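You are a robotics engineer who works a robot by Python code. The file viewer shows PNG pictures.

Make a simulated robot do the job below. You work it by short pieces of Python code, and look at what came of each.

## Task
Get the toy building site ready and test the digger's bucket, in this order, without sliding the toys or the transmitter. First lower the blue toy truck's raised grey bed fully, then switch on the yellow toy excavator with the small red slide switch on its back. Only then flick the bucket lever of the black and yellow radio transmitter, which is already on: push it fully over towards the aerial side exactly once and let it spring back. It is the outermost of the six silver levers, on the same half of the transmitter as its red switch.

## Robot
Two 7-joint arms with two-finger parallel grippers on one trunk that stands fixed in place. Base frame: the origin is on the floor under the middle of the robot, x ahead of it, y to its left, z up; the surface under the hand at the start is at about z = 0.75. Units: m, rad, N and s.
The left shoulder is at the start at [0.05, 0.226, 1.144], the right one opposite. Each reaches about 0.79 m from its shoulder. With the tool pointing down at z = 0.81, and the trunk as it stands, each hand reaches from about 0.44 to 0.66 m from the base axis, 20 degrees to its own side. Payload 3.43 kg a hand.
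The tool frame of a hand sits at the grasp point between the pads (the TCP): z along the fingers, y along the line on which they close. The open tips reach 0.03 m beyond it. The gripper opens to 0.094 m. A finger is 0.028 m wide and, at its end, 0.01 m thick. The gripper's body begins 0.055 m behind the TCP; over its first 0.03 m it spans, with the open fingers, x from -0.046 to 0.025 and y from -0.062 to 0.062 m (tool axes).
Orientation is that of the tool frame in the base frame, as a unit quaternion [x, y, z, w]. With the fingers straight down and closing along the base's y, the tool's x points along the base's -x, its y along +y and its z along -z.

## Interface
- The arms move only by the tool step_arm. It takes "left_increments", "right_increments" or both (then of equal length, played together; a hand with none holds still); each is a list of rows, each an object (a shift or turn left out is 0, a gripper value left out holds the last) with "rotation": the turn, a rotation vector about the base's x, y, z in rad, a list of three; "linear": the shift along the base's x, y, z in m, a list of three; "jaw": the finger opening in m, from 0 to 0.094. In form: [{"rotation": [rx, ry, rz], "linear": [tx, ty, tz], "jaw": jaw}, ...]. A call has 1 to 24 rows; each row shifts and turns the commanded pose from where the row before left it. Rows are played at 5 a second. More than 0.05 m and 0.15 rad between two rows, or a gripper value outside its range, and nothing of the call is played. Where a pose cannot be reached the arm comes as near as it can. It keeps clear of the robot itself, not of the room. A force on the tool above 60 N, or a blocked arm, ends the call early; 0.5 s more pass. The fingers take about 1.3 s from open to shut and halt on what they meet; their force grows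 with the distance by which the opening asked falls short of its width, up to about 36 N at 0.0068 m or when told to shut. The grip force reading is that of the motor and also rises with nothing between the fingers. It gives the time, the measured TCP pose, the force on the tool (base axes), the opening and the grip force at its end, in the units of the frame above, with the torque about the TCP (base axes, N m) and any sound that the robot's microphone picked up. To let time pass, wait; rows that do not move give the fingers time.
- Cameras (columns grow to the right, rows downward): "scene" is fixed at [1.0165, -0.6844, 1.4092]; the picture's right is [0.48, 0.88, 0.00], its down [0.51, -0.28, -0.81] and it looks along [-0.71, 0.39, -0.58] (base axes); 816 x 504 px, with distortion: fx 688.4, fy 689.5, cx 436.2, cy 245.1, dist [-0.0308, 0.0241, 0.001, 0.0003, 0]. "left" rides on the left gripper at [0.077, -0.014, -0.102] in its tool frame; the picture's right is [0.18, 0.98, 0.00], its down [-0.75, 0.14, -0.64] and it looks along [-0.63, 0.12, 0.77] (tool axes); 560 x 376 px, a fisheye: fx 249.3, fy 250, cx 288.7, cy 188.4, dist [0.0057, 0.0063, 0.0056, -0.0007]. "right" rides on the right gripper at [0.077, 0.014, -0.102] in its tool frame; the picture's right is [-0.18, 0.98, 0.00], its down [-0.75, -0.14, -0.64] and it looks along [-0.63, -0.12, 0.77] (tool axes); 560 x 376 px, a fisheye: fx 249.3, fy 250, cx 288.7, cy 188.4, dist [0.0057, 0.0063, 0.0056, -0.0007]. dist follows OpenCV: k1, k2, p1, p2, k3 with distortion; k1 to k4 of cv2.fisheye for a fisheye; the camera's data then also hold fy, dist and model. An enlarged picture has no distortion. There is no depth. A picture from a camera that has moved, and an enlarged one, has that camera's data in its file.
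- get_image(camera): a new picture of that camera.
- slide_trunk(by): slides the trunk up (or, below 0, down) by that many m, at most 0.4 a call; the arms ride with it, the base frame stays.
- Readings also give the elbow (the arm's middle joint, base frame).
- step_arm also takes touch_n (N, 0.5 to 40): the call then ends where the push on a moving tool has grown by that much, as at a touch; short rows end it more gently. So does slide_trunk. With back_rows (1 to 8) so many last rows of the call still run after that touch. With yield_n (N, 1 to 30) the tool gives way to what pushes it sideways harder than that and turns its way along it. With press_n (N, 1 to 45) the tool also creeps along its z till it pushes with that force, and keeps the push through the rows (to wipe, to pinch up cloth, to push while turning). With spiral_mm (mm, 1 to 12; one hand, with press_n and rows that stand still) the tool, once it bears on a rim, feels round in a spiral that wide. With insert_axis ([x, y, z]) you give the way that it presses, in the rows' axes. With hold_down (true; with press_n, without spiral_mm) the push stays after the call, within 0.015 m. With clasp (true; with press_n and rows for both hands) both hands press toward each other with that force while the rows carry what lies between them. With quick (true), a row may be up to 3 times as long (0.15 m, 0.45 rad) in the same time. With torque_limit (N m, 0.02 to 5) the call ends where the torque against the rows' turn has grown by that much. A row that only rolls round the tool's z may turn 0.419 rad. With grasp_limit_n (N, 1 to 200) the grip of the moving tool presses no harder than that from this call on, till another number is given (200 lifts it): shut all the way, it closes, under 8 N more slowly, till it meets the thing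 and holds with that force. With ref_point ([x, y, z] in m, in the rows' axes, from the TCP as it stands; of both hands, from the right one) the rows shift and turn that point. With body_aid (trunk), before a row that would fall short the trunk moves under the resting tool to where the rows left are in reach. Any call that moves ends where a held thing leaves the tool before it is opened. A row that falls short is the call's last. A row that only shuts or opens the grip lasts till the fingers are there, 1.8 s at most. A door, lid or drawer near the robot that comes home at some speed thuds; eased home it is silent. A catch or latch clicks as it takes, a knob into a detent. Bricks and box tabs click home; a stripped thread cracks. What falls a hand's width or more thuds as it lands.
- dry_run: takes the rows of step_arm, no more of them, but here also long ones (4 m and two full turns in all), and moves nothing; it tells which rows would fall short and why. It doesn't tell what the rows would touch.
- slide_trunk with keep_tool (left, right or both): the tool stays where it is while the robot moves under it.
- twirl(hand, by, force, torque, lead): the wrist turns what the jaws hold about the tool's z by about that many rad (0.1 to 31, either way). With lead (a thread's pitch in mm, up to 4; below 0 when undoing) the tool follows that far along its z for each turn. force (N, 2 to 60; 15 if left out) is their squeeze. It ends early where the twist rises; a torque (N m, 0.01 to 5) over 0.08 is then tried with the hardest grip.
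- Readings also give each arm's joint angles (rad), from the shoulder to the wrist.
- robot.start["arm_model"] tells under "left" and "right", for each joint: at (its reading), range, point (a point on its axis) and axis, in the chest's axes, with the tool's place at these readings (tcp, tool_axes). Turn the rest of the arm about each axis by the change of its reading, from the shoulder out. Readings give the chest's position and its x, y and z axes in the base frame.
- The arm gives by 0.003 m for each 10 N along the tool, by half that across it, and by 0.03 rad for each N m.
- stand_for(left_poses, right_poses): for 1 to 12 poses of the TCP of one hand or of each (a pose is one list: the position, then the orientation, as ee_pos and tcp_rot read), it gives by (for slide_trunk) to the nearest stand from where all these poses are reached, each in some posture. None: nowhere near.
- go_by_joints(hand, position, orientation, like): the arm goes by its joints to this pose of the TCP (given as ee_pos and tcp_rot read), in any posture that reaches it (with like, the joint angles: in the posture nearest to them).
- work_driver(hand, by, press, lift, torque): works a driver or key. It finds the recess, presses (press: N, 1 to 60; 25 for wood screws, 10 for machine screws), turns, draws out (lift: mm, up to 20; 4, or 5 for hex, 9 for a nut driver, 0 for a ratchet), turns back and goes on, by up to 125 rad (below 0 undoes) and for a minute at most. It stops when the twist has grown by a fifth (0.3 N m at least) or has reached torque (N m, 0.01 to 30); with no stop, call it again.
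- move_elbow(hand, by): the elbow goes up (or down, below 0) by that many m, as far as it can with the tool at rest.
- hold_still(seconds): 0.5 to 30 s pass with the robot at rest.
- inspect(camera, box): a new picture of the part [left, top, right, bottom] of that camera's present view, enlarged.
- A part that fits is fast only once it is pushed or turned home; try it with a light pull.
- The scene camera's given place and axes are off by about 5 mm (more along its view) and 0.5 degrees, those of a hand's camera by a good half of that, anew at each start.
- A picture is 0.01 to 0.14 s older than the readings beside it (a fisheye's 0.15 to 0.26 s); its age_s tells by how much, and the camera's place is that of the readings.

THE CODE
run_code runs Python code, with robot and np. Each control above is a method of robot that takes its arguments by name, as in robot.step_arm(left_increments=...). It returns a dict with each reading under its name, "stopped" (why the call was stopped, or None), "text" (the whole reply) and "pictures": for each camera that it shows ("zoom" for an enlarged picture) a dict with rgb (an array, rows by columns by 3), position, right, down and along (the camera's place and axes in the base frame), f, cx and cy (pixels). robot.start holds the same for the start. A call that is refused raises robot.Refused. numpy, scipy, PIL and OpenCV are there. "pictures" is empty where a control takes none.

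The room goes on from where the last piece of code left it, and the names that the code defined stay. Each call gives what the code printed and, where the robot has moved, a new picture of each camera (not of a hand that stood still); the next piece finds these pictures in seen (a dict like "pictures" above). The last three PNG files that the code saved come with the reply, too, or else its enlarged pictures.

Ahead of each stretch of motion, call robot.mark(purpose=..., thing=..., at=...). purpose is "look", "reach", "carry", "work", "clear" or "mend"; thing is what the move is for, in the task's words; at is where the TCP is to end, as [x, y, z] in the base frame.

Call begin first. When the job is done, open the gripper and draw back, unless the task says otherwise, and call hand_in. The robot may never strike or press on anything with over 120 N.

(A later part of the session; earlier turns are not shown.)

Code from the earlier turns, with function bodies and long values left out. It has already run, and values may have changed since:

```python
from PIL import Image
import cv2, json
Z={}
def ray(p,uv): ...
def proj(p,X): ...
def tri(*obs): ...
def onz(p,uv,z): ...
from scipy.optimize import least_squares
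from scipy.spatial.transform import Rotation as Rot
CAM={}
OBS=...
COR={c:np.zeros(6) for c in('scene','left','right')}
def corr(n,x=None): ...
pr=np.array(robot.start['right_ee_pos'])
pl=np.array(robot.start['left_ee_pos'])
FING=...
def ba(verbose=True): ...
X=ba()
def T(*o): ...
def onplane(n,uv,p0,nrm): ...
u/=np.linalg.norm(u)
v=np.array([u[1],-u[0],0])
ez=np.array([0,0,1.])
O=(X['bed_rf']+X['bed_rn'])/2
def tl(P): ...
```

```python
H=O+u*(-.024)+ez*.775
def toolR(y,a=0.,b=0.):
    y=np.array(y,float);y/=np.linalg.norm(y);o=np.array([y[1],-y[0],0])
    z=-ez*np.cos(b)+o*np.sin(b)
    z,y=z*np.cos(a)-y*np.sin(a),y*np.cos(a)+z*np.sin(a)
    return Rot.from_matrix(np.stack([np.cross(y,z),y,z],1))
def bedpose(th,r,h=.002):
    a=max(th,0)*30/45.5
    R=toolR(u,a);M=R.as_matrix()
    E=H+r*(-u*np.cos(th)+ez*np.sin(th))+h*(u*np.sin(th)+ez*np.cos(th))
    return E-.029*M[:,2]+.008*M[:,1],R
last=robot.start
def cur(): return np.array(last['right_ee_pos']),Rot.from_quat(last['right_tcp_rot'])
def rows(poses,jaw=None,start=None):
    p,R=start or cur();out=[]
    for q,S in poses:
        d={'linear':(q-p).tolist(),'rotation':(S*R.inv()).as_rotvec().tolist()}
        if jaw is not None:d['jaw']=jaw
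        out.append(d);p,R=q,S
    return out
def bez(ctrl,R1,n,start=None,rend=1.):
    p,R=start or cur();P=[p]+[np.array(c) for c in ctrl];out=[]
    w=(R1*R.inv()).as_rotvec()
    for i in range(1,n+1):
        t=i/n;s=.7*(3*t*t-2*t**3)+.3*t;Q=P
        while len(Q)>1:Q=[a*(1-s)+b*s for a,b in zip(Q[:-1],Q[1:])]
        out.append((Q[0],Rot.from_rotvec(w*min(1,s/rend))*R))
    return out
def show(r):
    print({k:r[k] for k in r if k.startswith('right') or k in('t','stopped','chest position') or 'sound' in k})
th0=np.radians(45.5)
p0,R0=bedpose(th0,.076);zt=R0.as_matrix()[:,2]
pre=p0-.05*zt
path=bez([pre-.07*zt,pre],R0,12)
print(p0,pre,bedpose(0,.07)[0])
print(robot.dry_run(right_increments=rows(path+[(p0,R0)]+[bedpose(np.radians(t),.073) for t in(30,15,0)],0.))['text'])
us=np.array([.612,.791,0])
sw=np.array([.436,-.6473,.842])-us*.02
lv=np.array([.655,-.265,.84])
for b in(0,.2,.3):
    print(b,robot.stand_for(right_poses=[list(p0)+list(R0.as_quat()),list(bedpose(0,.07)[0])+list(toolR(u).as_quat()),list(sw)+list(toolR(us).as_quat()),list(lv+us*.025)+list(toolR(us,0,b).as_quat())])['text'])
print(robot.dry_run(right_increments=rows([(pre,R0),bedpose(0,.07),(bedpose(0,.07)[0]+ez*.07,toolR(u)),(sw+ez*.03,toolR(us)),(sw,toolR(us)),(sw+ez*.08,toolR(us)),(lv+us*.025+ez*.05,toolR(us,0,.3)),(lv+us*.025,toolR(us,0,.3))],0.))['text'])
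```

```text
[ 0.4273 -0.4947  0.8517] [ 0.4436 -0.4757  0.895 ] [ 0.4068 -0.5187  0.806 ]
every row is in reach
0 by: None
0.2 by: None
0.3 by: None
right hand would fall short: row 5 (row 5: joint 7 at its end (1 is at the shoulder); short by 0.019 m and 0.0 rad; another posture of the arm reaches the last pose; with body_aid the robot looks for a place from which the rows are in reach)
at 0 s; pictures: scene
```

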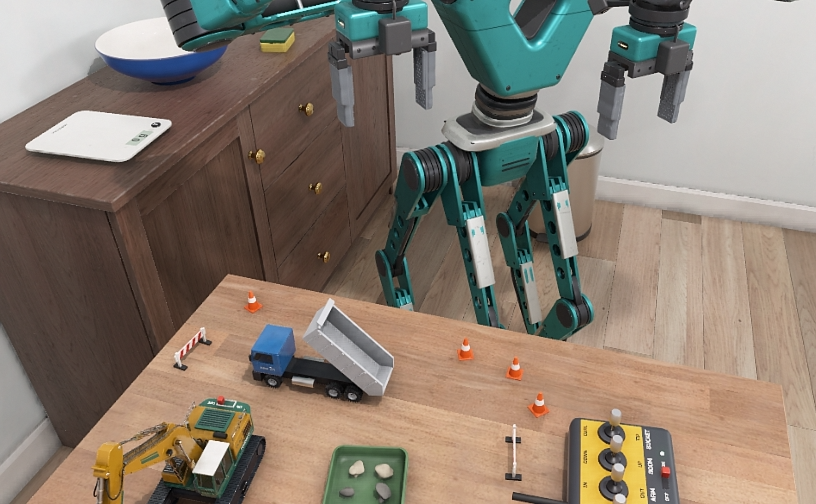

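```python
AM=robot.start['arm_model']['right'];q0=np.array(AM['at']);rng=np.array(AM['range'])
chest=np.array(robot.start['chest position'])
def fk(q,dz=0):
    p=np.array(AM['tcp']);M=np.array(AM['tool_axes']).T;el=np.array(AM['point'][3])
    for i in range(6,-1,-1):
        a=np.array(AM['axis'][i]);R=Rot.from_rotvec(a/np.linalg.norm(a)*(q[i]-q0[i])).as_matrix();c=np.array(AM['point'][i])
        p=c+R@(p-c);M=R@M
        if i<3: el=c+R@(el-c)
    return p+chest+ez*dz,Rot.from_matrix(M),el+chest+ez*dz
def ik(p,R,qi,dz=0):
    def f(q):
        a,b,_=fk(q,dz);return np.r_[(a-p)*100,(b*R.inv()).as_rotvec()*20,(q-qi)*.1]
    lo=rng[:,0]+.02;hi=rng[:,1]-.02
    s=least_squares(f,np.clip(qi,lo+1e-4,hi-1e-4),bounds=(lo,hi))
    return s.x,np.linalg.norm(s.fun[:3])/100,np.linalg.norm(s.fun[3:6])/20
for dz in(0,-.06,-.12):
    q=q0
    for nm,(p,R) in [('pre',(pre,R0)),('p0',(p0,R0)),('end',bedpose(0,.07)),('sw',(sw,toolR(us))),('sw.15',(sw,toolR(us,0,.15))),('lv',(lv+us*.025,toolR(us,0,.3))),('lv.45',(lv+us*.025,toolR(us,0,.45)))]:
        q,e,er=ik(p,R,q,dz);print(dz,nm,q.round(2),round(e,4),round(er,3),fk(q,dz)[2])
for nm,p,R in[('sw',sw,toolR(us)),('sw.15',sw,toolR(us,0,.15)),('lv',lv+us*.025,toolR(us,0,.3)),('lv.45',lv+us*.025,toolR(us,0,.45))]:
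    print(nm,robot.stand_for(right_poses=[list(p)+list(R.as_quat())])['text'])
```

```text
0 pre [ 1.11  0.98 -1.13  1.32 -2.13  1.99 -2.21] 0.0 0.0 [ 0.2178 -0.467   1.0694]
0 p0 [ 1.02  1.02 -1.15  1.31 -2.13  1.87 -2.22] 0.0 0.0 [ 0.2021 -0.4739  1.0589]
0 end [ 0.78  1.3  -1.06  1.38 -1.72  1.29 -2.38] 0.0 0.0 [ 0.1247 -0.5128  1.0811]
0 sw [ 1.17  1.16 -1.34  0.66 -1.57  1.35 -2.98] 0.0046 0.029 [ 0.1804 -0.4946  1.0931]
0 sw.15 [ 1.12  1.27 -1.34  0.85 -1.57  1.18 -2.9 ] 0.0 0.0 [ 0.15   -0.5084  1.0991]
0 lv [ 1.36  0.22 -1.54  0.49 -1.91  1.21 -2.13] 0.0 0.0 [ 0.3432 -0.2708  1.0795]
0 lv.45 [ 1.35  0.31 -1.61  0.74 -2.07  1.16 -1.91] 0.0 0.0 [ 0.3373 -0.2982  1.0783]
-0.06 pre [ 1.48  1.04 -1.51  1.36 -1.9   1.99 -2.17] 0.0 0.0 [ 0.2199 -0.4761  1.0683]
-0.06 p0 [ 1.39  1.09 -1.53  1.38 -1.92  1.88 -2.17] 0.0 0.0 [ 0.204  -0.4852  1.0564]
-0.06 end [ 1.27  1.39 -1.5   1.47 -1.6   1.34 -2.36] 0.0 0.0 [ 0.1197 -0.52    1.0629]
-0.06 sw [ 1.38  1.2  -1.46  0.7  -1.57  1.47 -2.98] 0.0019 0.012 [ 0.1762 -0.5002  1.0605]
-0.06 sw.15 [ 1.34  1.33 -1.46  0.94 -1.59  1.31 -2.87] 0.0 0.0 [ 0.1397 -0.5146  1.0644]
-0.06 lv [ 1.47  0.29 -1.58  0.64 -1.86  1.31 -2.09] 0.0 0.0 [ 0.3443 -0.2923  1.0524]
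-0.06 lv.45 [ 1.47  0.36 -1.64  0.85 -2.    1.26 -1.9 ] 0.0 0.0 [ 0.3386 -0.3137  1.0528]
-0.12 pre [ 1.84  1.02 -1.85  1.35 -1.72  1.99 -2.18] 0.0 0.0 [ 0.2192 -0.4737  1.0637]
-0.12 p0 [ 1.77  1.1  -1.89  1.4  -1.75  1.89 -2.18] 0.0 0.0 [ 0.2031 -0.4859  1.0484]
-0.12 end [ 1.73  1.42 -1.84  1.5  -1.54  1.46 -2.35] 0.0 0.0 [ 0.1138 -0.522   1.0282]
-0.12 sw [ 1.62  1.21 -1.62  0.71 -1.56  1.58 -2.98] 0.0012 0.007 [ 0.175  -0.5017  1.0283]
-0.12 sw.15 [ 1.62  1.34 -1.61  0.96 -1.61  1.44 -2.87] 0.0 0.0 [ 0.1367 -0.5161  1.0264]
-0.12 lv [ 1.6   0.31 -1.66  0.68 -1.75  1.39 -2.09] 0.0 0.0 [ 0.3445 -0.2981  1.0289]
-0.12 lv.45 [ 1.61  0.38 -1.71  0.89 -1.89  1.33 -1.91] 0.0 0.0 [ 0.3385 -0.3188  1.0315]
sw by: None
sw.15 by: -0.1
lv by: None
lv.45 by: -0.1
at 0 s; pictures: scene
```

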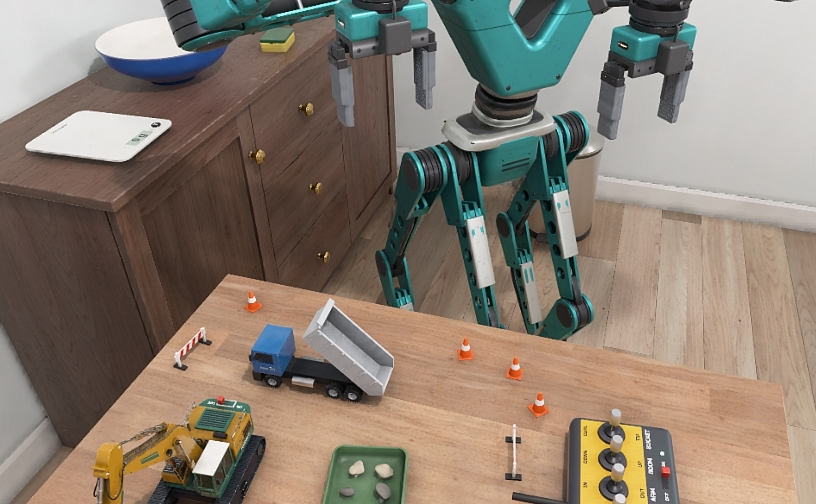

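```python
vs=np.array([us[1],-us[0],0])
def cornerpose(C,y,b,a=0.):
    R=toolR(y,a,b);M=R.as_matrix();return C-.029*M[:,2]-.0137*M[:,0],R
for b1,b2 in((.2,.35),(.28,.45),(.35,.5)):
    s0,Rs=cornerpose(np.array([.436,-.6473,.812])-vs*.006-us*.02,us,b1)
    l0,Rl=cornerpose(np.array([.6634,-.2721,.808])-vs*.009+us*.025,us,b2)
    e=bedpose(0,.07)
    print(b1,b2,s0,l0,robot.dry_run(right_increments=rows([(pre,R0),(p0,R0),e,(e[0]+ez*.07,e[1]),(s0+ez*.04,Rs),(s0,Rs),(s0+us*.025,Rs),(s0+ez*.07,Rs),(l0+ez*.06,Rl),(l0,Rl),(l0-us*.03,Rl)],0.))['text'])
```

```text
0.2 0.35 [ 0.4251 -0.6641  0.8431] [ 0.6739 -0.2486  0.8399] every row is in reach
0.28 0.45 [ 0.4231 -0.6626  0.8437] [ 0.6714 -0.2466  0.8401] every row is in reach
0.35 0.5 [ 0.4213 -0.6612  0.8439] [ 0.6701 -0.2457  0.84  ] every row is in reach
at 0 s; pictures: scene
```

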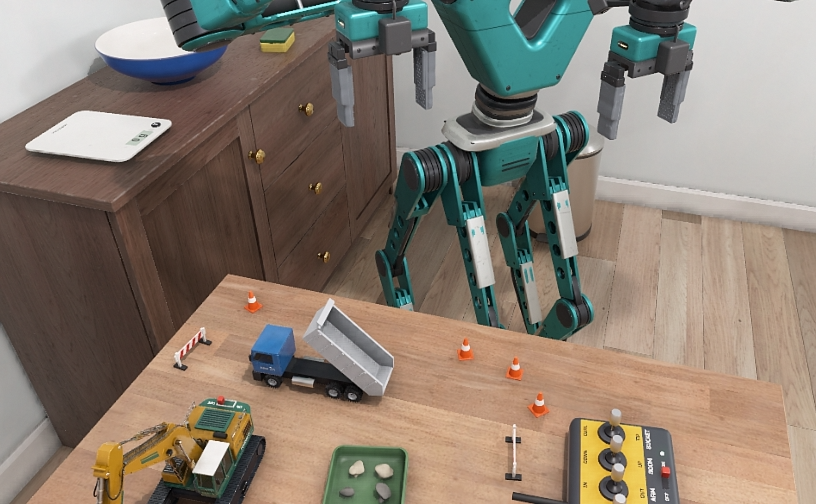

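```python
robot.mark(purpose='reach',thing="blue toy truck's raised grey bed",at=p0.tolist())
last=robot.step_arm(right_increments=rows(path,0.));show(last)
print(pre,cur()[0]-pre,(cur()[1]*R0.inv()).as_rotvec())
def zoom(n,c,b):
    Z[n]=robot.inspect(camera=c,box=[int(round(x)) for x in b])['pictures']['zoom'];CAM[n]=c
zoom('s1','scene',[270,250,430,405])
zoom('r1','right',[170,60,390,260])
```

```text
{'stopped': None, 't': 2.9, 'right_ee_pos': [0.4432, -0.4764, 0.8954], 'right_tcp_rot': [0.333, 0.907, -0.241, -0.09], 'right_wrist_force': [-0.4, -0.2, 0.5], 'right_moment': [-0.02, -0.02, -0.02], 'right_gripper_width': 0.0001, 'right_finger_force': 25.8, 'right_joint angles': [1.203, 1.002, -1.279, 1.319, -2.044, 1.939, -2.183], 'right_elbow': [0.2193, -0.4707, 1.0838], "right joints allow a turn about the tool's z of": [5.236, -0.873], 'chest position': [-0.001, 0.0012, 1.1434]}
[ 0.4436 -0.4757  0.895 ] [-0.0004 -0.0007  0.0004] [0.0042 0.     0.0045]
at 3 s; pictures: scene, right, 040_zoom.png, 041_zoom.png
```

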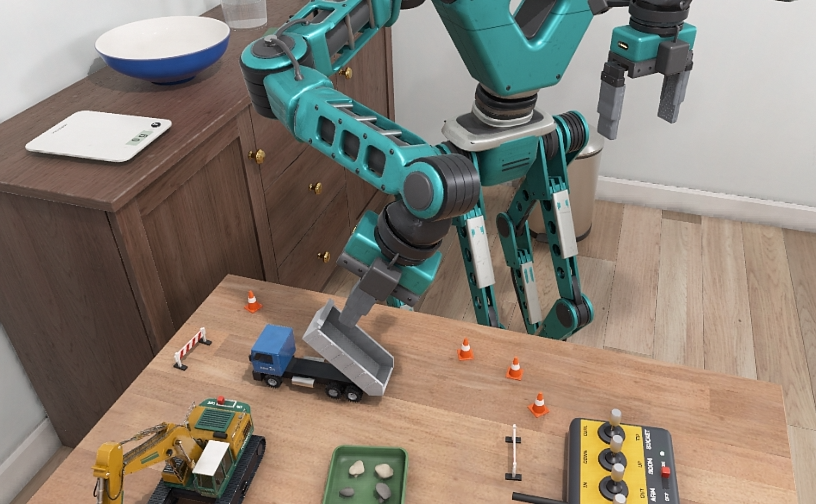

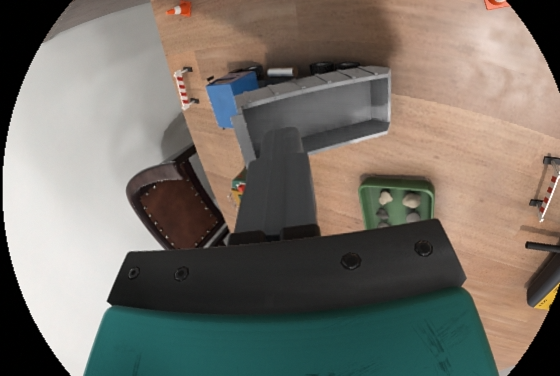

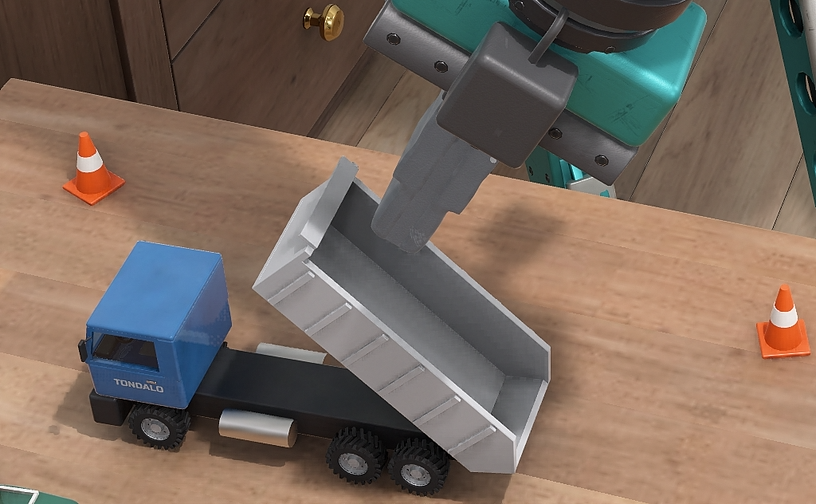

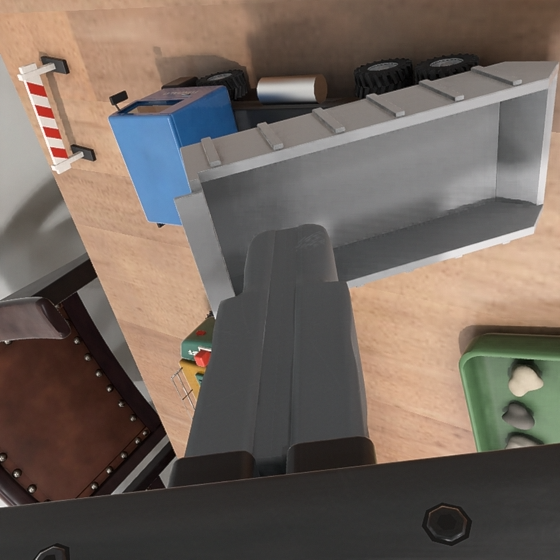

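```python
OBS['lip_ff']=[('bed',(329,23)),('rf1',(370,276)),('r1',(174,197))]
OBS['cab_ff'].append(('r1',(109,117)))
OBS['bed_rn'].append(('r1',(534,231)))
OBS['bed_rf'].append(('r1',(551,80)))
for k in('cab_ff','bed_rn','bed_rf'):print(k,proj(corr('r1'),X[k]))
X=ba()
for k in('cab_ff','bed_rn','bed_rf','lip_ff'):print(k,tl(X[k]))
p,R=cur();M=R.as_matrix()
for s in((1,1),(1,-1),(-1,1),(-1,-1)):
    P=p+M@[.0137*s[0],.01*s[1],.029];print(s,tl(P),proj(corr('r1'),P),proj(corr('s1'),P))
```

```text
cab_ff [[109.5591 110.5708]]
bed_rn [[536.7695 225.3169]]
bed_rf [[552.9848  71.1973]]
{'scene': array([ 0.0009, -0.0004,  0.004 , -0.0011, -0.0103, -0.0054]), 'left': array([-0.002 , -0.0001, -0.0089,  0.0007, -0.0029, -0.0014]), 'right': array([ 0.0027, -0.0016,  0.0065, -0.0028, -0.006 , -0.0028])} [0.0137 0.0481 0.0284]
c1 [ 0.4493 -0.3366  0.7817] [[0.1, -0.3], [0.2, 0.8], [-0.1, -0.4]]
c2 [ 0.5097 -0.2976  0.7818] [[0.6, -0.1], [-0.5, -0.1], [-0.1, -0.1]]
c3 [ 0.5731 -0.3047  0.7818] [[-0.1, -0.1], [-0.7, -0.4], [0.6, 0.4]]
c0 [ 0.2198 -0.559   0.7818] [[-0.8, -0.1], [0.7, -0.1]]
aer [ 0.6726 -0.4095  0.7764] [[-0.2, 0.2], [0.7, -0.1], [-0.3, 0.0]]
yc [ 0.6314 -0.2898  0.786 ] [[0.8, -0.1], [-0.4, 0.0], [-0.4, -0.6]]
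cab_rn [ 0.3949 -0.5697  0.8136] [[0.6, 0.1], [-0.6, -0.0]]
cab_ff [ 0.3372 -0.5647  0.8144] [[0.3, 0.3], [-1.4, 1.6], [0.4, -2.1]]
bed_rf [ 0.4457 -0.4386  0.7928] [[-0.2, 0.4], [-0.1, 1.4], [-0.2, -1.0]]
bed_rn [ 0.4821 -0.4705  0.7926] [[0.4, -0.2], [-1.7, -0.4], [-0.2, 1.7], [0.5, -0.5]]
lip_ff [ 0.3977 -0.4968  0.8766] [[-2.2, -0.5], [2.3, -0.6], [0.1, 0.7]]
[[1.6, 1.3], [1.2, -2.0], [1.4, 1.4], [-1.3, 0.4], [0.1, -0.5], [-2.1, 0.0], [0.6, -2.1], [1.2, 3.7], [-0.1, 2.3], [-0.5, -2.7]]
cab_ff [-0.1662 -0.0228  0.8144]
bed_rn [-0.0004  0.0258  0.7926]
bed_rf [ 0.0001 -0.0226  0.7928]
lip_ff [-0.0753 -0.0212  0.8766]
(1, 1) [-0.036  -0.0136  0.8653] [[327.9859 215.1563]] [[440.9997 206.7286]]
(1, -1) [-0.0533 -0.0135  0.8752] [[250.4154 228.6623]] [[393.4586 179.552 ]]
(-1, 1) [-0.0359  0.0138  0.8652] [[343.6089 304.7009]] [[417.992  256.9946]]
(-1, -1) [-0.0532  0.0139  0.8752] [[274.4831 315.2119]] [[369.0641 229.253 ]]
at 3 s; pictures: none, as the robot has not moved
```

```python
H=H+v*.0013+ez*.001
p0,R0=bedpose(th0,.076)
robot.mark(purpose='work',thing="blue toy truck's raised grey bed",at=bedpose(0,.073)[0].tolist())
pc,_=cur()
ps=[(pc+(p0-pc)*k/8,R0) for k in range(1,9)]
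ps+=[bedpose(np.radians(t),.076-.002*(45.5-t)/17.5) for t in(42,38.5,35,31.5,28)]
last=robot.step_arm(right_increments=rows(ps),touch_n=4);show(last);print(last['text'][-300:])
zoom('s2','scene',[270,250,430,405])
zoom('r2','right',[170,60,390,260])
```

```text
{'stopped': None, 't': 6.2, 'right_ee_pos': [0.4169, -0.5078, 0.8381], 'right_tcp_rot': [0.347, 0.924, -0.15, -0.056], 'right_wrist_force': [0.7, 0.8, 0.0], 'right_moment': [-0.02, -0.02, -0.01], 'right_gripper_width': 0.0001, 'right_finger_force': 25.7, 'right_joint angles': [1.035, 1.168, -1.237, 1.375, -1.937, 1.628, -2.22], 'right_elbow': [0.1717, -0.4975, 1.0795], "right joints allow a turn about the tool's z of": [5.236, -0.698], 'chest position': [-0.001, 0.0011, 1.1433]}
7, 1.375, -1.937, 1.628, -2.22]
right_elbow: [0.1717, -0.4975, 1.0795]
right joints allow a turn about the tool's z of: [5.236, -0.698]
trunk travel left (down, up): [-0.171, 0.096]
chest position: [-0.001, 0.0011, 1.1433]
chest axes: [[1.0, 0.0001, 0.0001], [-0.0001, 1.0, 0.0], [-0.0001, 0.0, 1.0]]
at 6 s; pictures: scene, right, 044_zoom.png, 045_zoom.png
```

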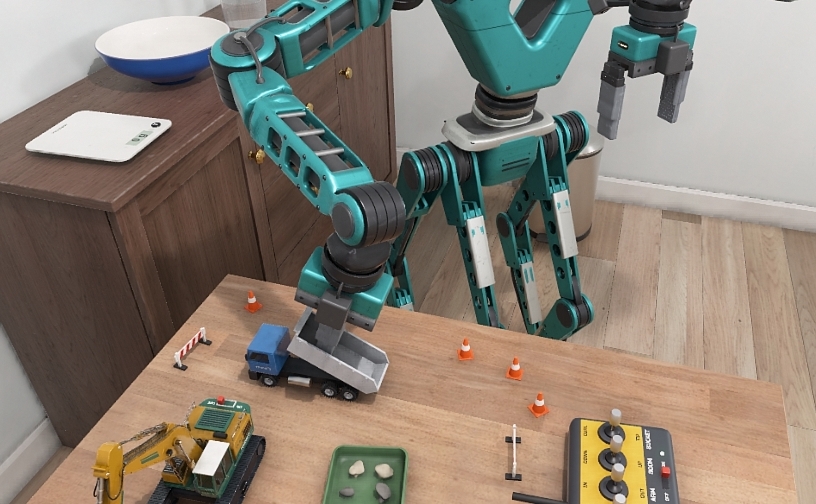

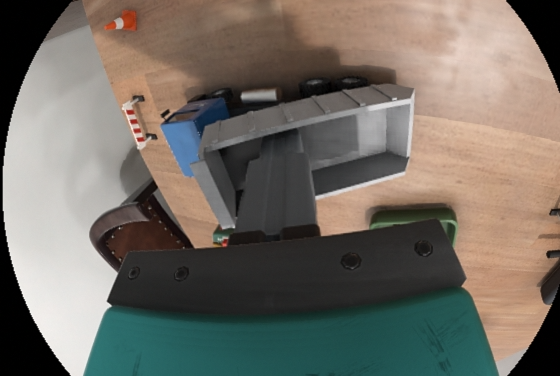

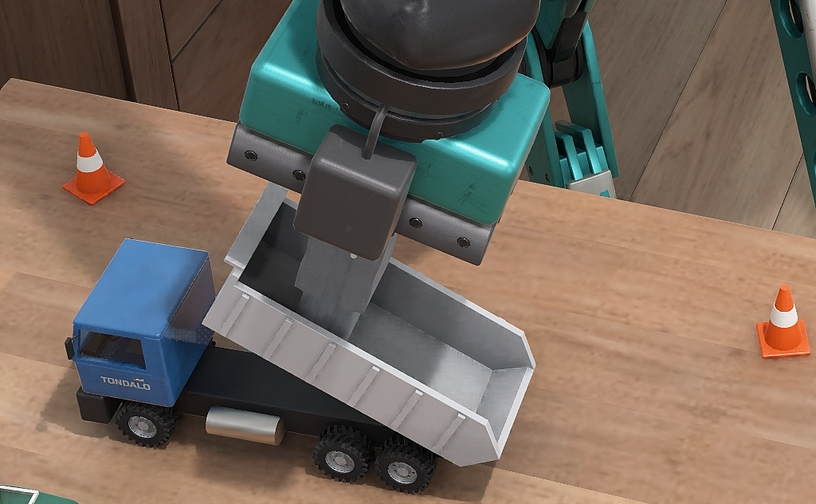

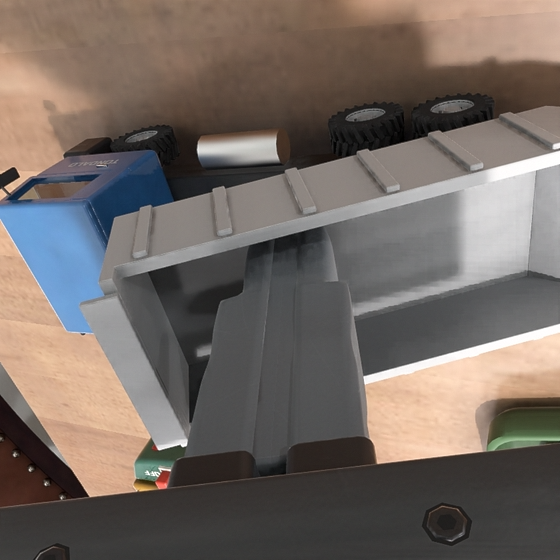

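```python
Pn=O+v*.0258
def sz(n,uv): return tl(onplane(n,uv,Pn,v))[[0,2]]
A=dict(bf=(253,287),br=(470,472),r=(515,472),tr=(514,440),tf=(303,262),w1=(354,464),w2=(416,475),w0=(154,428))
B=dict(bf=(203,322),br=(458,466),r=(498,458),tr=(487,426),tf=(229,279),w1=(340,462),w2=(402,473),w0=(141,426))
for k in A:print(k,sz('s1',A[k]),sz('s2',B[k]))
def shift(n1,n2,box,m=25):
    a=cv2.cvtColor(Z[n1]['rgb'],cv2.COLOR_RGB2GRAY).astype(np.float32);b=cv2.cvtColor(Z[n2]['rgb'],cv2.COLOR_RGB2GRAY).astype(np.float32)
    l,t,r,bt=box;r_=cv2.matchTemplate(b,a[t:bt,l:r],cv2.TM_CCOEFF_NORMED);_,mx,_,(x,y)=cv2.minMaxLoc(r_);return x-l,y-t,mx
print(shift('s1','s2',(95,330,190,410)),shift('s1','s2',(330,440,440,492)))
d=sz('s2',B['w1'])-sz('s1',A['w1']);print('shift',d)
a=np.array([sz('s1',A[k]) for k in('bf','br','r','tr','tf')]);b=np.array([sz('s2',B[k])-[d[0],0] for k in('bf','br','r','tr','tf')])
za=a@[1,1j];zb=b@[1,1j];w=np.sum((zb-zb.mean())*np.conj(za-za.mean()));w/=abs(w)
print('turn',np.degrees(np.angle(w)),'hinge',(zb.mean()-w*za.mean())/(1-w))
print('angle now',np.degrees(np.arctan2(*(b[0]-b[1])[::-1]*[1,-1])))
p,R=cur();print(tl(p+R.apply([0,-.008,.029])),p-ps[-1][0])
```

```text
bf [-0.0952  0.8499] [-0.1174  0.8278]
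br [-0.0187  0.7708] [-0.0232  0.773 ]
r [-0.001  0.775] [-0.0072  0.7811]
tr [-0.0005  0.7923] [-0.0106  0.7974]
tf [-0.0745  0.8661] [-0.1041  0.852 ]
w1 [-0.065   0.7642] [-0.0706  0.764 ]
w2 [-0.0404  0.764 ] [-0.0459  0.7638]
w0 [-0.1461  0.7653] [-0.1515  0.7652]
(-13, -2, 0.9480922222137451) (-13, -2, 0.8076413869857788)
shift [-0.0056 -0.0002]
turn 15.29766808067251 hinge (-0.025473774959410517+0.7753381088118105j)
angle now 30.21110013460583
[-0.0879  0.0005  0.8131] [-0.0002  0.0008  0.0006]
at 6 s; pictures: none, as the robot has not moved
```

```python
r=robot.hold_still(seconds=1.0);print(r['text'])
zoom('s2b','scene',[270,250,430,405])
print(shift('s2','s2b',(85,330,180,410)))
zoom('s2w','scene',[305,365,385,410])
```

```text
t: 7.3
left_ee_pos: [0.4061, -0.0535, 1.0301]
left_tcp_rot: [-0.001, 1.0, -0.001, 0.0]
left_wrist_force: [0.4, -0.2, -0.9]
left_mean force: [0.3, -0.03, 0.04]
left_moment: [-0.01, -0.01, -0.03]
left_gripper_width: 0.094
left_finger_force: 0.0
left_joint angles: [1.618, 0.08, -1.379, 1.529, 1.609, -1.768, 1.459]
left_elbow: [0.3576, 0.2286, 1.1629]
right_ee_pos: [0.417, -0.5078, 0.8381]
right_tcp_rot: [0.346, 0.924, -0.151, -0.057]
right_wrist_force: [0.0, 0.2, -0.3]
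right_mean force: [0.01, -0.38, 0.16]
right_moment: [0.01, 0.01, 0.01]
right_gripper_width: 0.0001
right_finger_force: 25.5
right_joint angles: [1.037, 1.166, -1.239, 1.374, -1.937, 1.628, -2.22]
right_elbow: [0.1685, -0.495, 1.0802]
trunk travel left (down, up): [-0.171, 0.096]
chest position: [-0.0009, 0.0011, 1.1433]
chest axes: [[1.0, 0.0, 0.0], [0.0, 1.0, 0.0], [0.0, 0.0, 1.0]]
(0, 0, 0.9798251390457153)
at 7 s; pictures: scene, 048_zoom.png, 049_zoom.png
```

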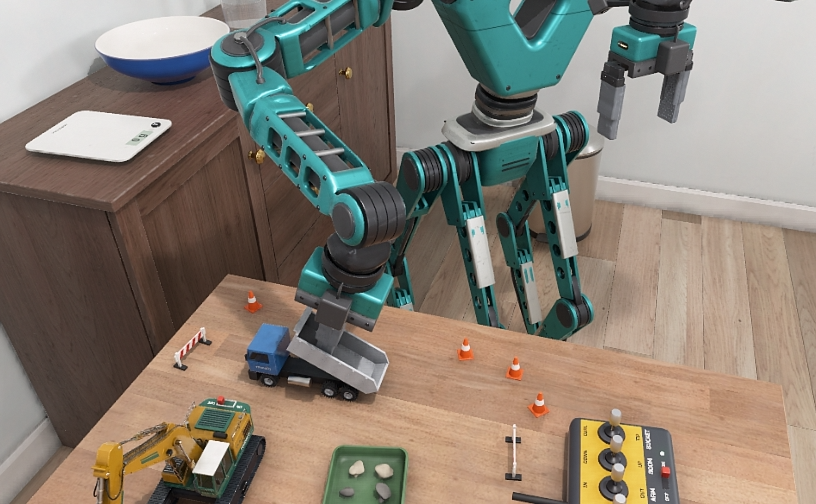

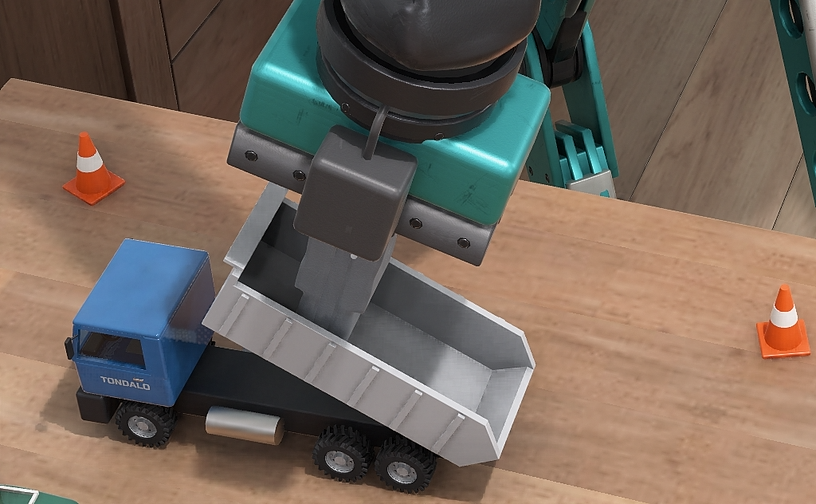

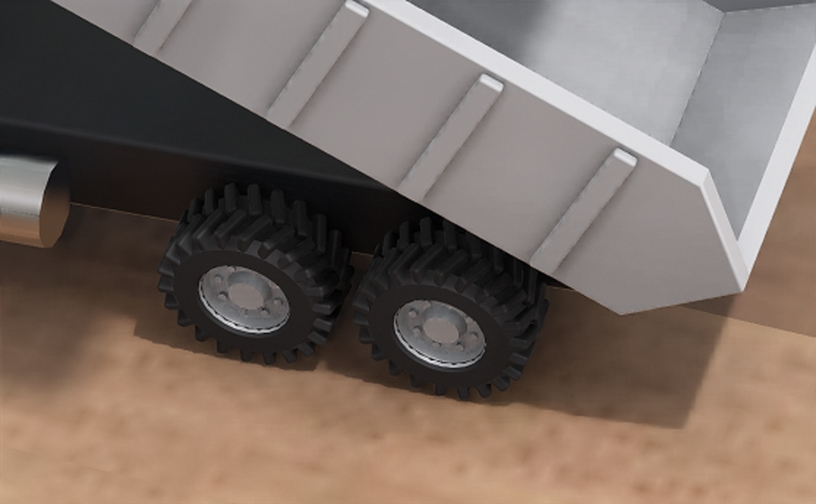

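```python
a=Z['s1']['rgb'][420:500,320:455];b=Z['s2']['rgb'][418:498,307:442]
Image.fromarray(cv2.resize(np.vstack([a,b]),None,fx=6,fy=6,interpolation=cv2.INTER_CUBIC)).point(lambda x:255*(x/255)**.6).save('cmp.png')
```

```text
at 7 s; pictures: cmp.png
```

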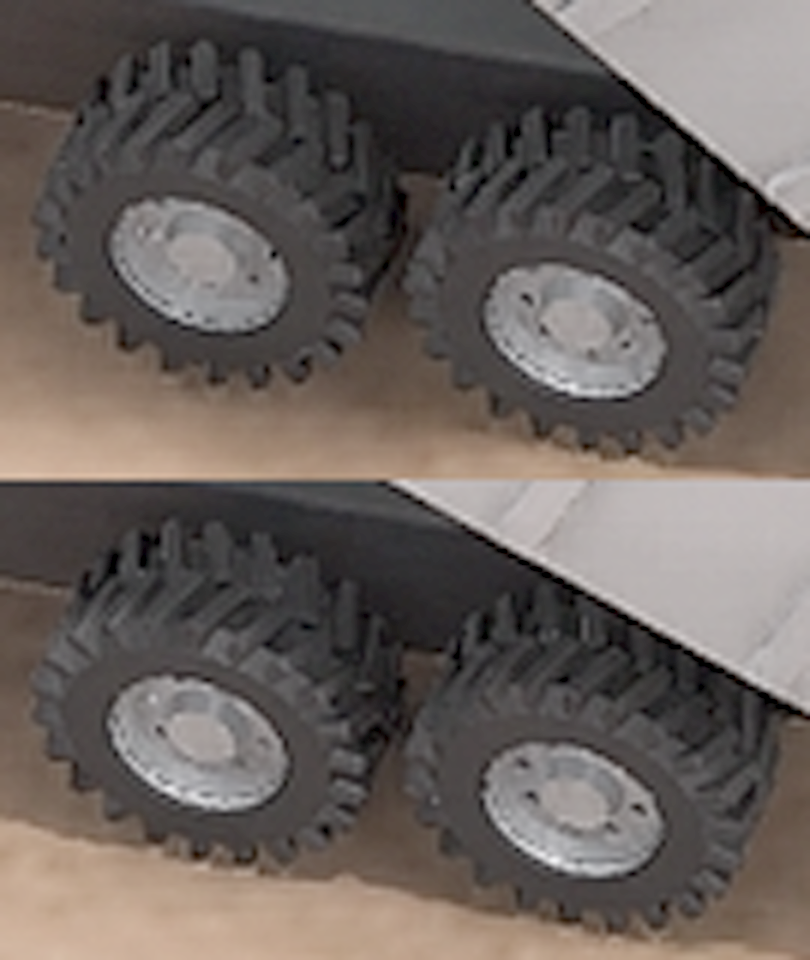

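```python
def bp2(deg,sh,r=.0682,h=.004):
    th=np.radians(deg);R=toolR(u,np.radians(3+max(deg,0)*15.5/30.2));M=R.as_matrix()
    E=O+v*.001+u*sh+ez*.7753+r*(-u*np.cos(th)+ez*np.sin(th))+h*(u*np.sin(th)+ez*np.cos(th))
    return E-.029*M[:,2]+.008*M[:,1],R
last=r
ps=[bp2(t,-.031+.003*(30.2-t)/17.2) for t in(27,23.5,20,16.5,13)]
robot.mark(purpose='work',thing="blue toy truck's raised grey bed",at=bp2(0,-.027)[0].tolist())
last=robot.step_arm(right_increments=rows(ps),touch_n=4);show(last)
zoom('s3','scene',[270,250,430,405])
zoom('r3','right',[150,60,430,260])
print(shift('s1','s3',(95,330,190,410)))
p,R=cur();print(tl(p+R.apply([0,-.008,.029])),p-ps[-1][0])
```

```text
{'stopped': None, 't': 8.8, 'right_ee_pos': [0.411, -0.5153, 0.8215], 'right_tcp_rot': [0.347, 0.934, -0.078, -0.031], 'right_wrist_force': [-0.2, 0.5, 0.6], 'right_moment': [-0.01, 0.0, 0.01], 'right_gripper_width': 0.0001, 'right_finger_force': 25.9, 'right_joint angles': [0.958, 1.248, -1.206, 1.389, -1.827, 1.449, -2.286], 'right_elbow': [0.1477, -0.5089, 1.0839], "right joints allow a turn about the tool's z of": [5.236, -0.698], 'chest position': [-0.001, 0.0011, 1.1433]}
(-14, -2, 0.8466119766235352)
[-0.0934  0.0009  0.7942] [ 0.0001  0.0001 -0.0003]
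at 9 s; pictures: scene, right, 052_zoom.png, 053_zoom.png
```

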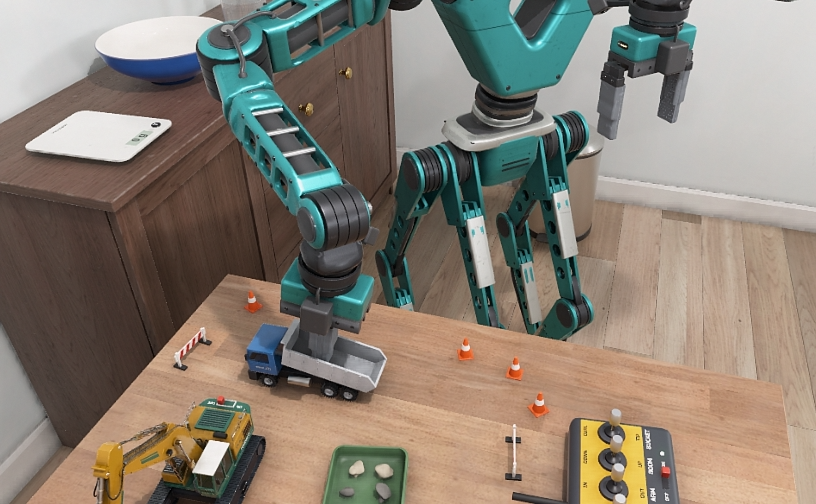

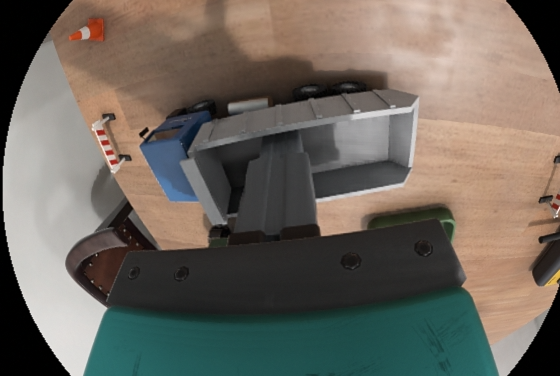

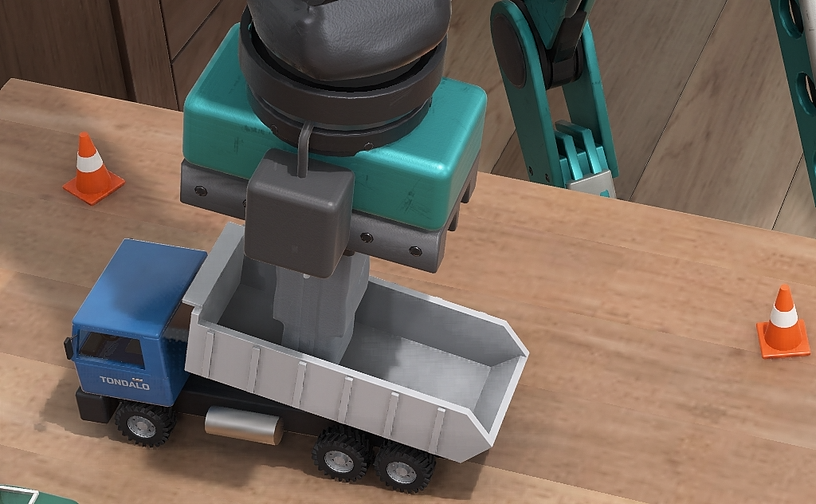

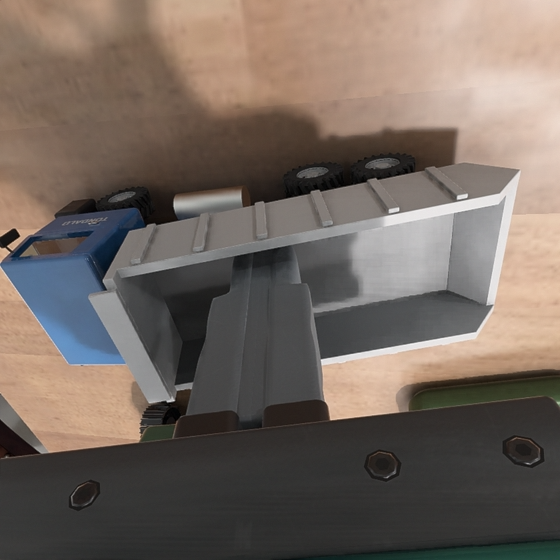

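```python
p,R=cur()
dz=[.004,.004,.003,.002,.0015,.001,.001,.001,.001,.001]
last=robot.step_arm(right_increments=[{'linear':(-ez*d+u*d*.1).tolist()} for d in dz],touch_n=3.5);show(last);print(last['text'][:200])
zoom('s4','scene',[270,250,430,405])
zoom('r4','right',[150,60,430,260])
zoom('s4b','scene',[270,330,390,405])
print(shift('s1','s4',(95,330,190,410)))
p,R=cur();print(tl(p+R.apply([0,-.008,.029])))
```

```text
{'stopped': "stopped in row 6 (right hand): the force on the tool changed by as much as was asked; the commanded pose now lies on the row's line, as far along as the tool got", 't': 10.5, 'right_ee_pos': [0.4122, -0.5148, 0.8102], 'right_tcp_rot': [0.347, 0.934, -0.078, -0.031], 'right_wrist_force': [-0.1, -0.4, 0.7], 'right_moment': [-0.03, -0.05, 0.0], 'right_gripper_width': 0.0001, 'right_finger_force': 25.8, 'right_joint angles': [0.942, 1.229, -1.213, 1.365, -1.836, 1.424, -2.286], 'right_elbow': [0.1506, -0.5034, 1.0791], "right joints allow a turn about the tool's z of": [5.236, -0.698], 'chest position': [-0.001, 0.0012, 1.1433]}
t: 10.5
left_ee_pos: [0.406, -0.0535, 1.03]
left_tcp_rot: [-0.001, 1.0, -0.001, 0.0]
left_wrist_force: [0.1, 0.6, -1.1]
left_moment: [-0.03, 0.0, -0.01]
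left_gripper_width: 0.094
left_finger_force: 0.
(-5, -1, 0.833391010761261)
[-0.0922  0.0015  0.7829]
at 10 s; pictures: scene, right, 056_zoom.png, 057_zoom.png, 058_zoom.png
```

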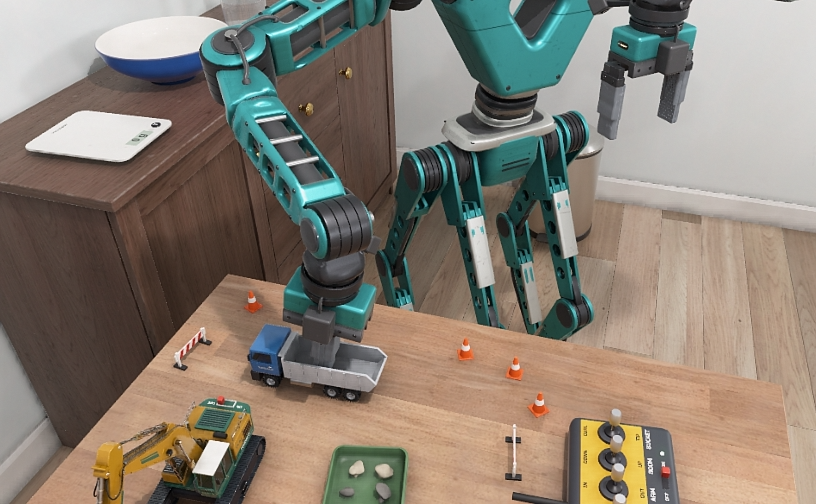

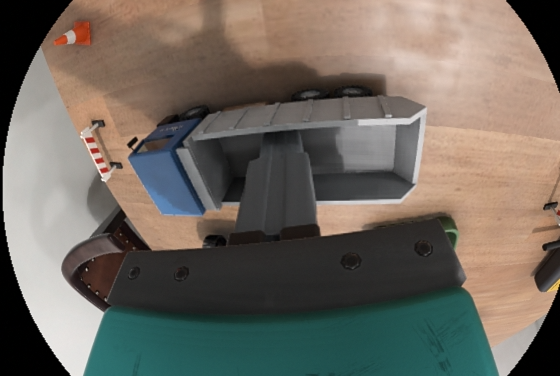

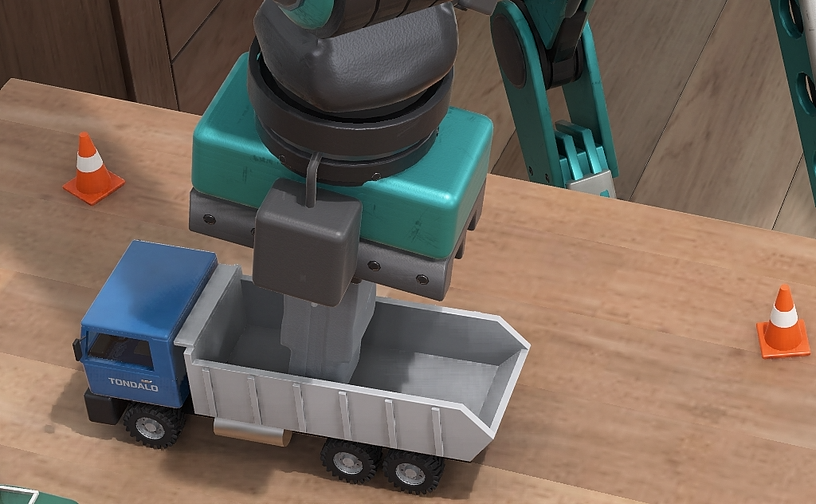

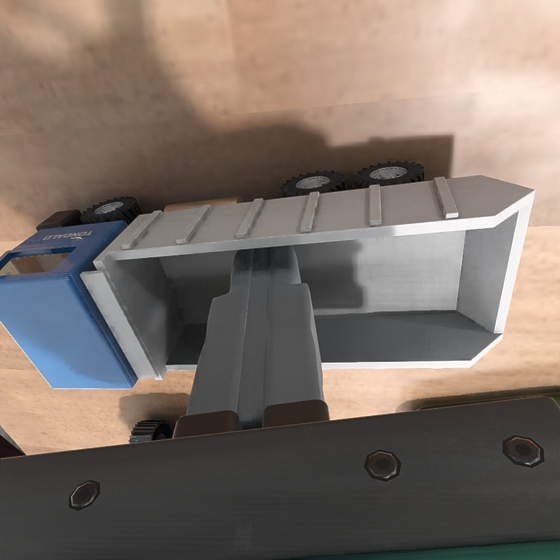

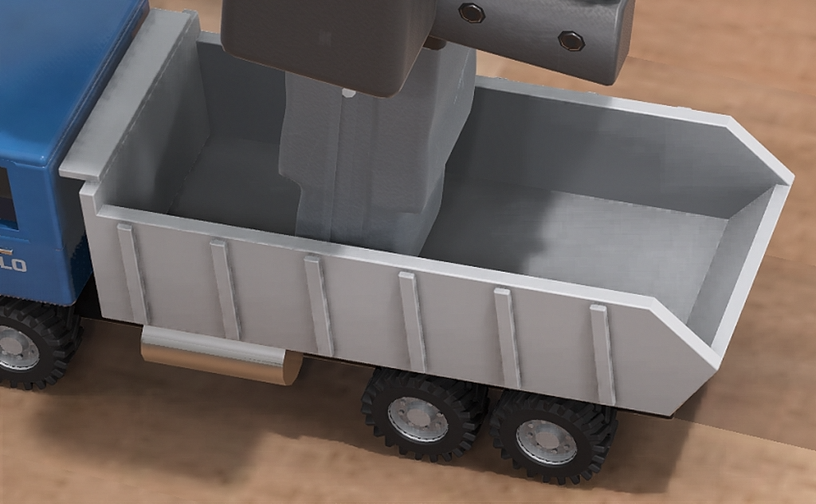

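```python
C=dict(bf=(103,317),br=(670,416),tf=(96,214),tr=(651,308),w1=(419,417),w2=(546,440),w0=(11,348))
c={k:sz('s4b',uv) for k,uv in C.items()};print(c)
ang=lambda a,b:np.degrees(np.arctan2(a[1]-b[1],b[0]-a[0]))
print(ang(c['bf'],c['br']),ang(c['tf'],c['tr']),ang(c['w0'],c['w2']))
print(last['text'])
print('switch top',T(('sw',(361,136)),('rsw',(301,321))),T(('sw',(526,161)),('rsw',(394,315))))
```

```text
{'bf': array([-0.1274,  0.7778]), 'br': array([-0.0182,  0.7768]), 'tf': array([-0.125,  0.805]), 'tr': array([-0.0201,  0.8043]), 'w1': array([-0.0672,  0.7651]), 'w2': array([-0.0427,  0.7647]), 'w0': array([-0.1476,  0.7649])}
0.48937261977213464 0.3945209913188662 0.12987906284467704
t: 10.5
left_ee_pos: [0.406, -0.0535, 1.03]
left_tcp_rot: [-0.001, 1.0, -0.001, 0.0]
left_wrist_force: [0.1, 0.6, -1.1]
left_moment: [-0.03, 0.0, -0.01]
left_gripper_width: 0.094
left_finger_force: 0.1
left_joint angles: [1.616, 0.08, -1.379, 1.529, 1.609, -1.768, 1.459]
left_elbow: [0.3556, 0.2293, 1.1621]
right_ee_pos: [0.4122, -0.5148, 0.8102]
right_tcp_rot: [0.347, 0.934, -0.078, -0.031]
right_wrist_force: [-0.1, -0.4, 0.7]
right_moment: [-0.03, -0.05, 0.0]
right_gripper_width: 0.0001
right_finger_force: 25.8
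right_joint angles: [0.942, 1.229, -1.213, 1.365, -1.836, 1.424, -2.286]
right_elbow: [0.1506, -0.5034, 1.0791]
right joints allow a turn about the tool's z of: [5.236, -0.698]
trunk travel left (down, up): [-0.171, 0.095]
chest position: [-0.001, 0.0012, 1.1433]
chest axes: [[1.0, 0.0, 0.0001], [0.0, 1.0, -0.0001], [-0.0001, 0.0001, 1.0]]
stopped in row 6 (right hand): the force on the tool changed by as much as was asked; the commanded pose now lies on the row's line, as far along as the tool got
switch top (array([ 0.437 , -0.6485,  0.8194]), array([0., 0.])) (array([ 0.4431, -0.6328,  0.813 ]), array([0.0002, 0.0002]))
at 10 s; pictures: none, as the robot has not moved
```

```python
K=T(('sw',(361,136)),('rsw',(301,321)))[0]
a=onz(corr('sw'),(208,231),.815);b=onz(corr('sw'),(512,274),.815);c_=onz(corr('sw'),(97,426),.815);d_=onz(corr('sw'),(409,471),.815)
print((b-a)/np.linalg.norm(b-a),(d_-c_)/np.linalg.norm(d_-c_),(c_-a)/np.linalg.norm(c_-a))
def el(P):return np.array([(P-K)@us,(P-K)@vs,P[2]])
print('rail top',el(T(('sw',(95,165)),('rsw',(160,338)))[0]),T(('sw',(95,165)),('rsw',(160,338)))[1])
print('rail base',el(T(('sw',(112,228)),('rsw',(178,315)))[0]))
print('exhaust top',el(T(('sw',(23,378)),('rsw',(176,461)))[0]))
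print('cover corner',el(T(('sw',(210,231)),('rsw',(238,338)))[0]))
print('OFF O',el(T(('sw',(294,183)),('rsw',(271,293)))[0]))
for k,uv in dict(fa=(318,197),fb=(494,221),fc=(526,161)).items():print(k,el(onz(corr('sw'),uv,.813)))
for k,uv in dict(e1=(230,137),e2=(320,134),e3=(450,141),e4=(135,207),lamp=(612,245)).items():print(k,el(onz(corr('sw'),uv,.812)))
for uv in[(350,111),(396,117),(374,162),(327,155)]: print(el(onz(corr('sw'),uv,K[2])))
for k,uv in dict(boomtop=(375,175),stick=(125,255),knee=(420,188)).items():print(k,el(onplane('exc',uv,K+us*.004,us)))
for k,uv in dict(cabroof=(610,256)).items():print(k,el(onplane('exc',uv,K+us*.034,us)))
p,R=cur()
for b1,a1 in((.1,0),(.13,0),(.16,0),(.2,0),(.16,-.1),(.2,-.1)):
    s0,Rs=cornerpose(K*[1,1,0]+ez*.812-vs*.022-us*.02,us,b1,a1)
    print(b1,a1,robot.dry_run(right_increments=rows([(p+ez*.07,R),(s0+ez*.06,Rs),(s0+ez*.02,Rs),(s0,Rs),(s0+us*.025,Rs)],0.))['text'])
```

```text
[0.6173 0.7867 0.    ] [0.6157 0.788  0.    ] [ 0.7907 -0.6122  0.    ]
rail top [-0.0244  0.0131  0.8248] [0.0002 0.0002]
rail base [-0.0245  0.014   0.8157]
exhaust top [-0.0168  0.0447  0.8283]
cover corner [-0.0123  0.0137  0.8169]
OFF O [-0.0087  0.002   0.8123]
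fa [-0.0045  0.004   0.813 ]
fb [0.0163 0.0041 0.813 ]
fc [ 0.0164 -0.0048  0.813 ]
e1 [-0.0186 -0.0034  0.812 ]
e2 [-0.0088 -0.0055  0.812 ]
e3 [ 0.0062 -0.007   0.812 ]
e4 [-0.0247  0.008   0.812 ]
lamp [0.0301 0.0044 0.812 ]
[-0.0027 -0.0033  0.8194]
[ 0.0028 -0.0033  0.8194]
[0.0031 0.0033 0.8194]
[-0.0025  0.0032  0.8194]
boomtop [0.004  0.0916 0.8867]
stick [0.004  0.1668 0.9514]
knee [0.004  0.0782 0.866 ]
cabroof [0.034  0.0547 0.8169]
0.1 0 every row is in reach
0.13 0 every row is in reach
0.16 0 every row is in reach
0.2 0 every row is in reach
0.16 -0.1 every row is in reach
0.2 -0.1 every row is in reach
at 10 s; pictures: scene
```

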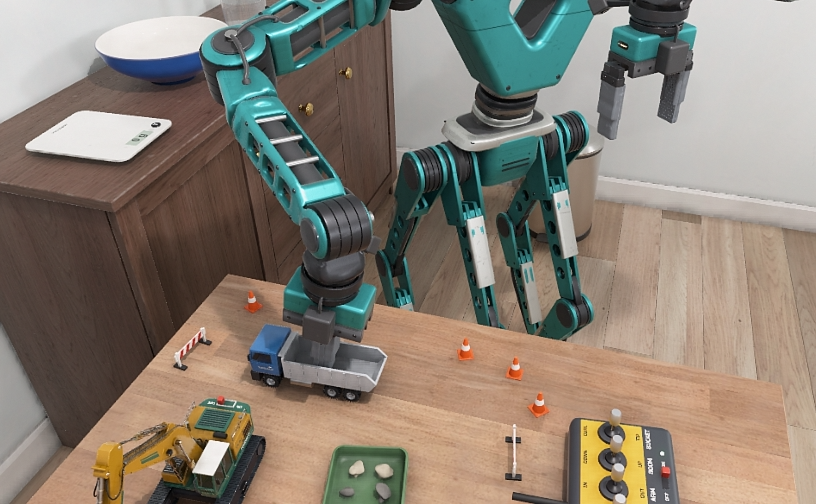

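```python
us=np.array([.615,.7885,0]);us/=np.linalg.norm(us);vs=np.array([us[1],-us[0],0])
Rs=toolR(us,-.12,.12)
EDGE=np.array([-.0065,.009,.0287])   # point of the leading tip edge that meets the knob
def swpose(s,z,w=0.): return K*[1,1,0]+us*s+vs*w+ez*z-Rs.apply(EDGE),Rs
hov=swpose(-.008,.832)[0]
p,R=cur()
path=bez([p+ez*.07+u*.004,p+ez*.10,hov+ez*.04,hov],Rs,14)
for q,S in path:print(tl(q+S.apply([0,-.01,.029])),el(q+S.apply(EDGE)))
d=robot.dry_run(right_increments=rows(path+[swpose(-.008,.814),swpose(.012,.814)]))['text'];print(d)
if d.startswith('every'):
    robot.mark(purpose='reach',thing="small red slide switch of the yellow toy excavator",at=swpose(-.008,.8143)[0].tolist())
    last=robot.step_arm(right_increments=rows(path));show(last)
    zoom('s5','scene',[185,375,265,425])
    c=proj(corr_:=dict(last['pictures']['right']),K)[0];print(c)
    zoom('r5','right',[c[0]-65,c[1]-55,c[0]+55,c[1]+65])
    zoom('s5t','scene',[270,250,430,405])
    print(cur()[0]-hov,(cur()[1]*Rs.inv()).as_rotvec(),shift('s1','s5t',(95,330,190,410)))
```

```text
[-0.0935  0.0016  0.7918] [ 0.0946 -0.095   0.7891]
[-0.0928  0.002   0.8042] [ 0.0954 -0.0947  0.8018]
[-0.0928  0.0032  0.8186] [ 0.0954 -0.0936  0.8166]
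[-0.0947  0.006   0.8331] [ 0.0934 -0.0909  0.8316]
[-0.0999  0.0117  0.8459] [ 0.0881 -0.0855  0.8449]
[-0.1091  0.021   0.8557] [ 0.0785 -0.0768  0.8553]
[-0.1223  0.0338  0.8616] [ 0.0648 -0.0647  0.8618]
[-0.1384  0.0493  0.8633] [ 0.048  -0.0501  0.8641]
[-0.1553  0.0656  0.8611] [ 0.0304 -0.0347  0.8625]
[-0.1705  0.0804  0.8559] [ 0.0145 -0.0208  0.8578]
[-0.182   0.0918  0.8486] [ 0.0025 -0.0101  0.851 ]
[-0.1888  0.0988  0.8407] [-0.0047 -0.0035  0.8435]
[-0.1916  0.1019  0.8336] [-0.0076 -0.0006  0.8367]
[-0.1919  0.1026  0.8287] [-0.008 -0.     0.832]
every row is in reach
{'stopped': None, 't': 13.6, 'right_ee_pos': [0.418, -0.6569, 0.8579], 'right_tcp_rot': [0.321, 0.943, 0.034, 0.077], 'right_wrist_force': [0.2, -0.3, -1.4], 'right_moment': [0.03, 0.01, 0.0], 'right_gripper_width': 0.0001, 'right_finger_force': 26.0, 'right_joint angles': [0.951, 1.304, -1.059, 0.878, -1.541, 1.26, -2.971], 'right_elbow': [0.1357, -0.5117, 1.0941], "right joints allow a turn about the tool's z of": [5.934, 0.0], 'chest position': [-0.0009, 0.0011, 1.1433]}
Traceback (most recent call last):
  File "code23", line 15, in <module>
    c=proj(corr_:=dict(last['pictures']['right']),K)[0];print(c)
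                       ~~~~~~~~~~~~~~~~^^^^^^^^^
KeyError: 'right'
at 14 s; pictures: scene, right, 069_zoom.png
```

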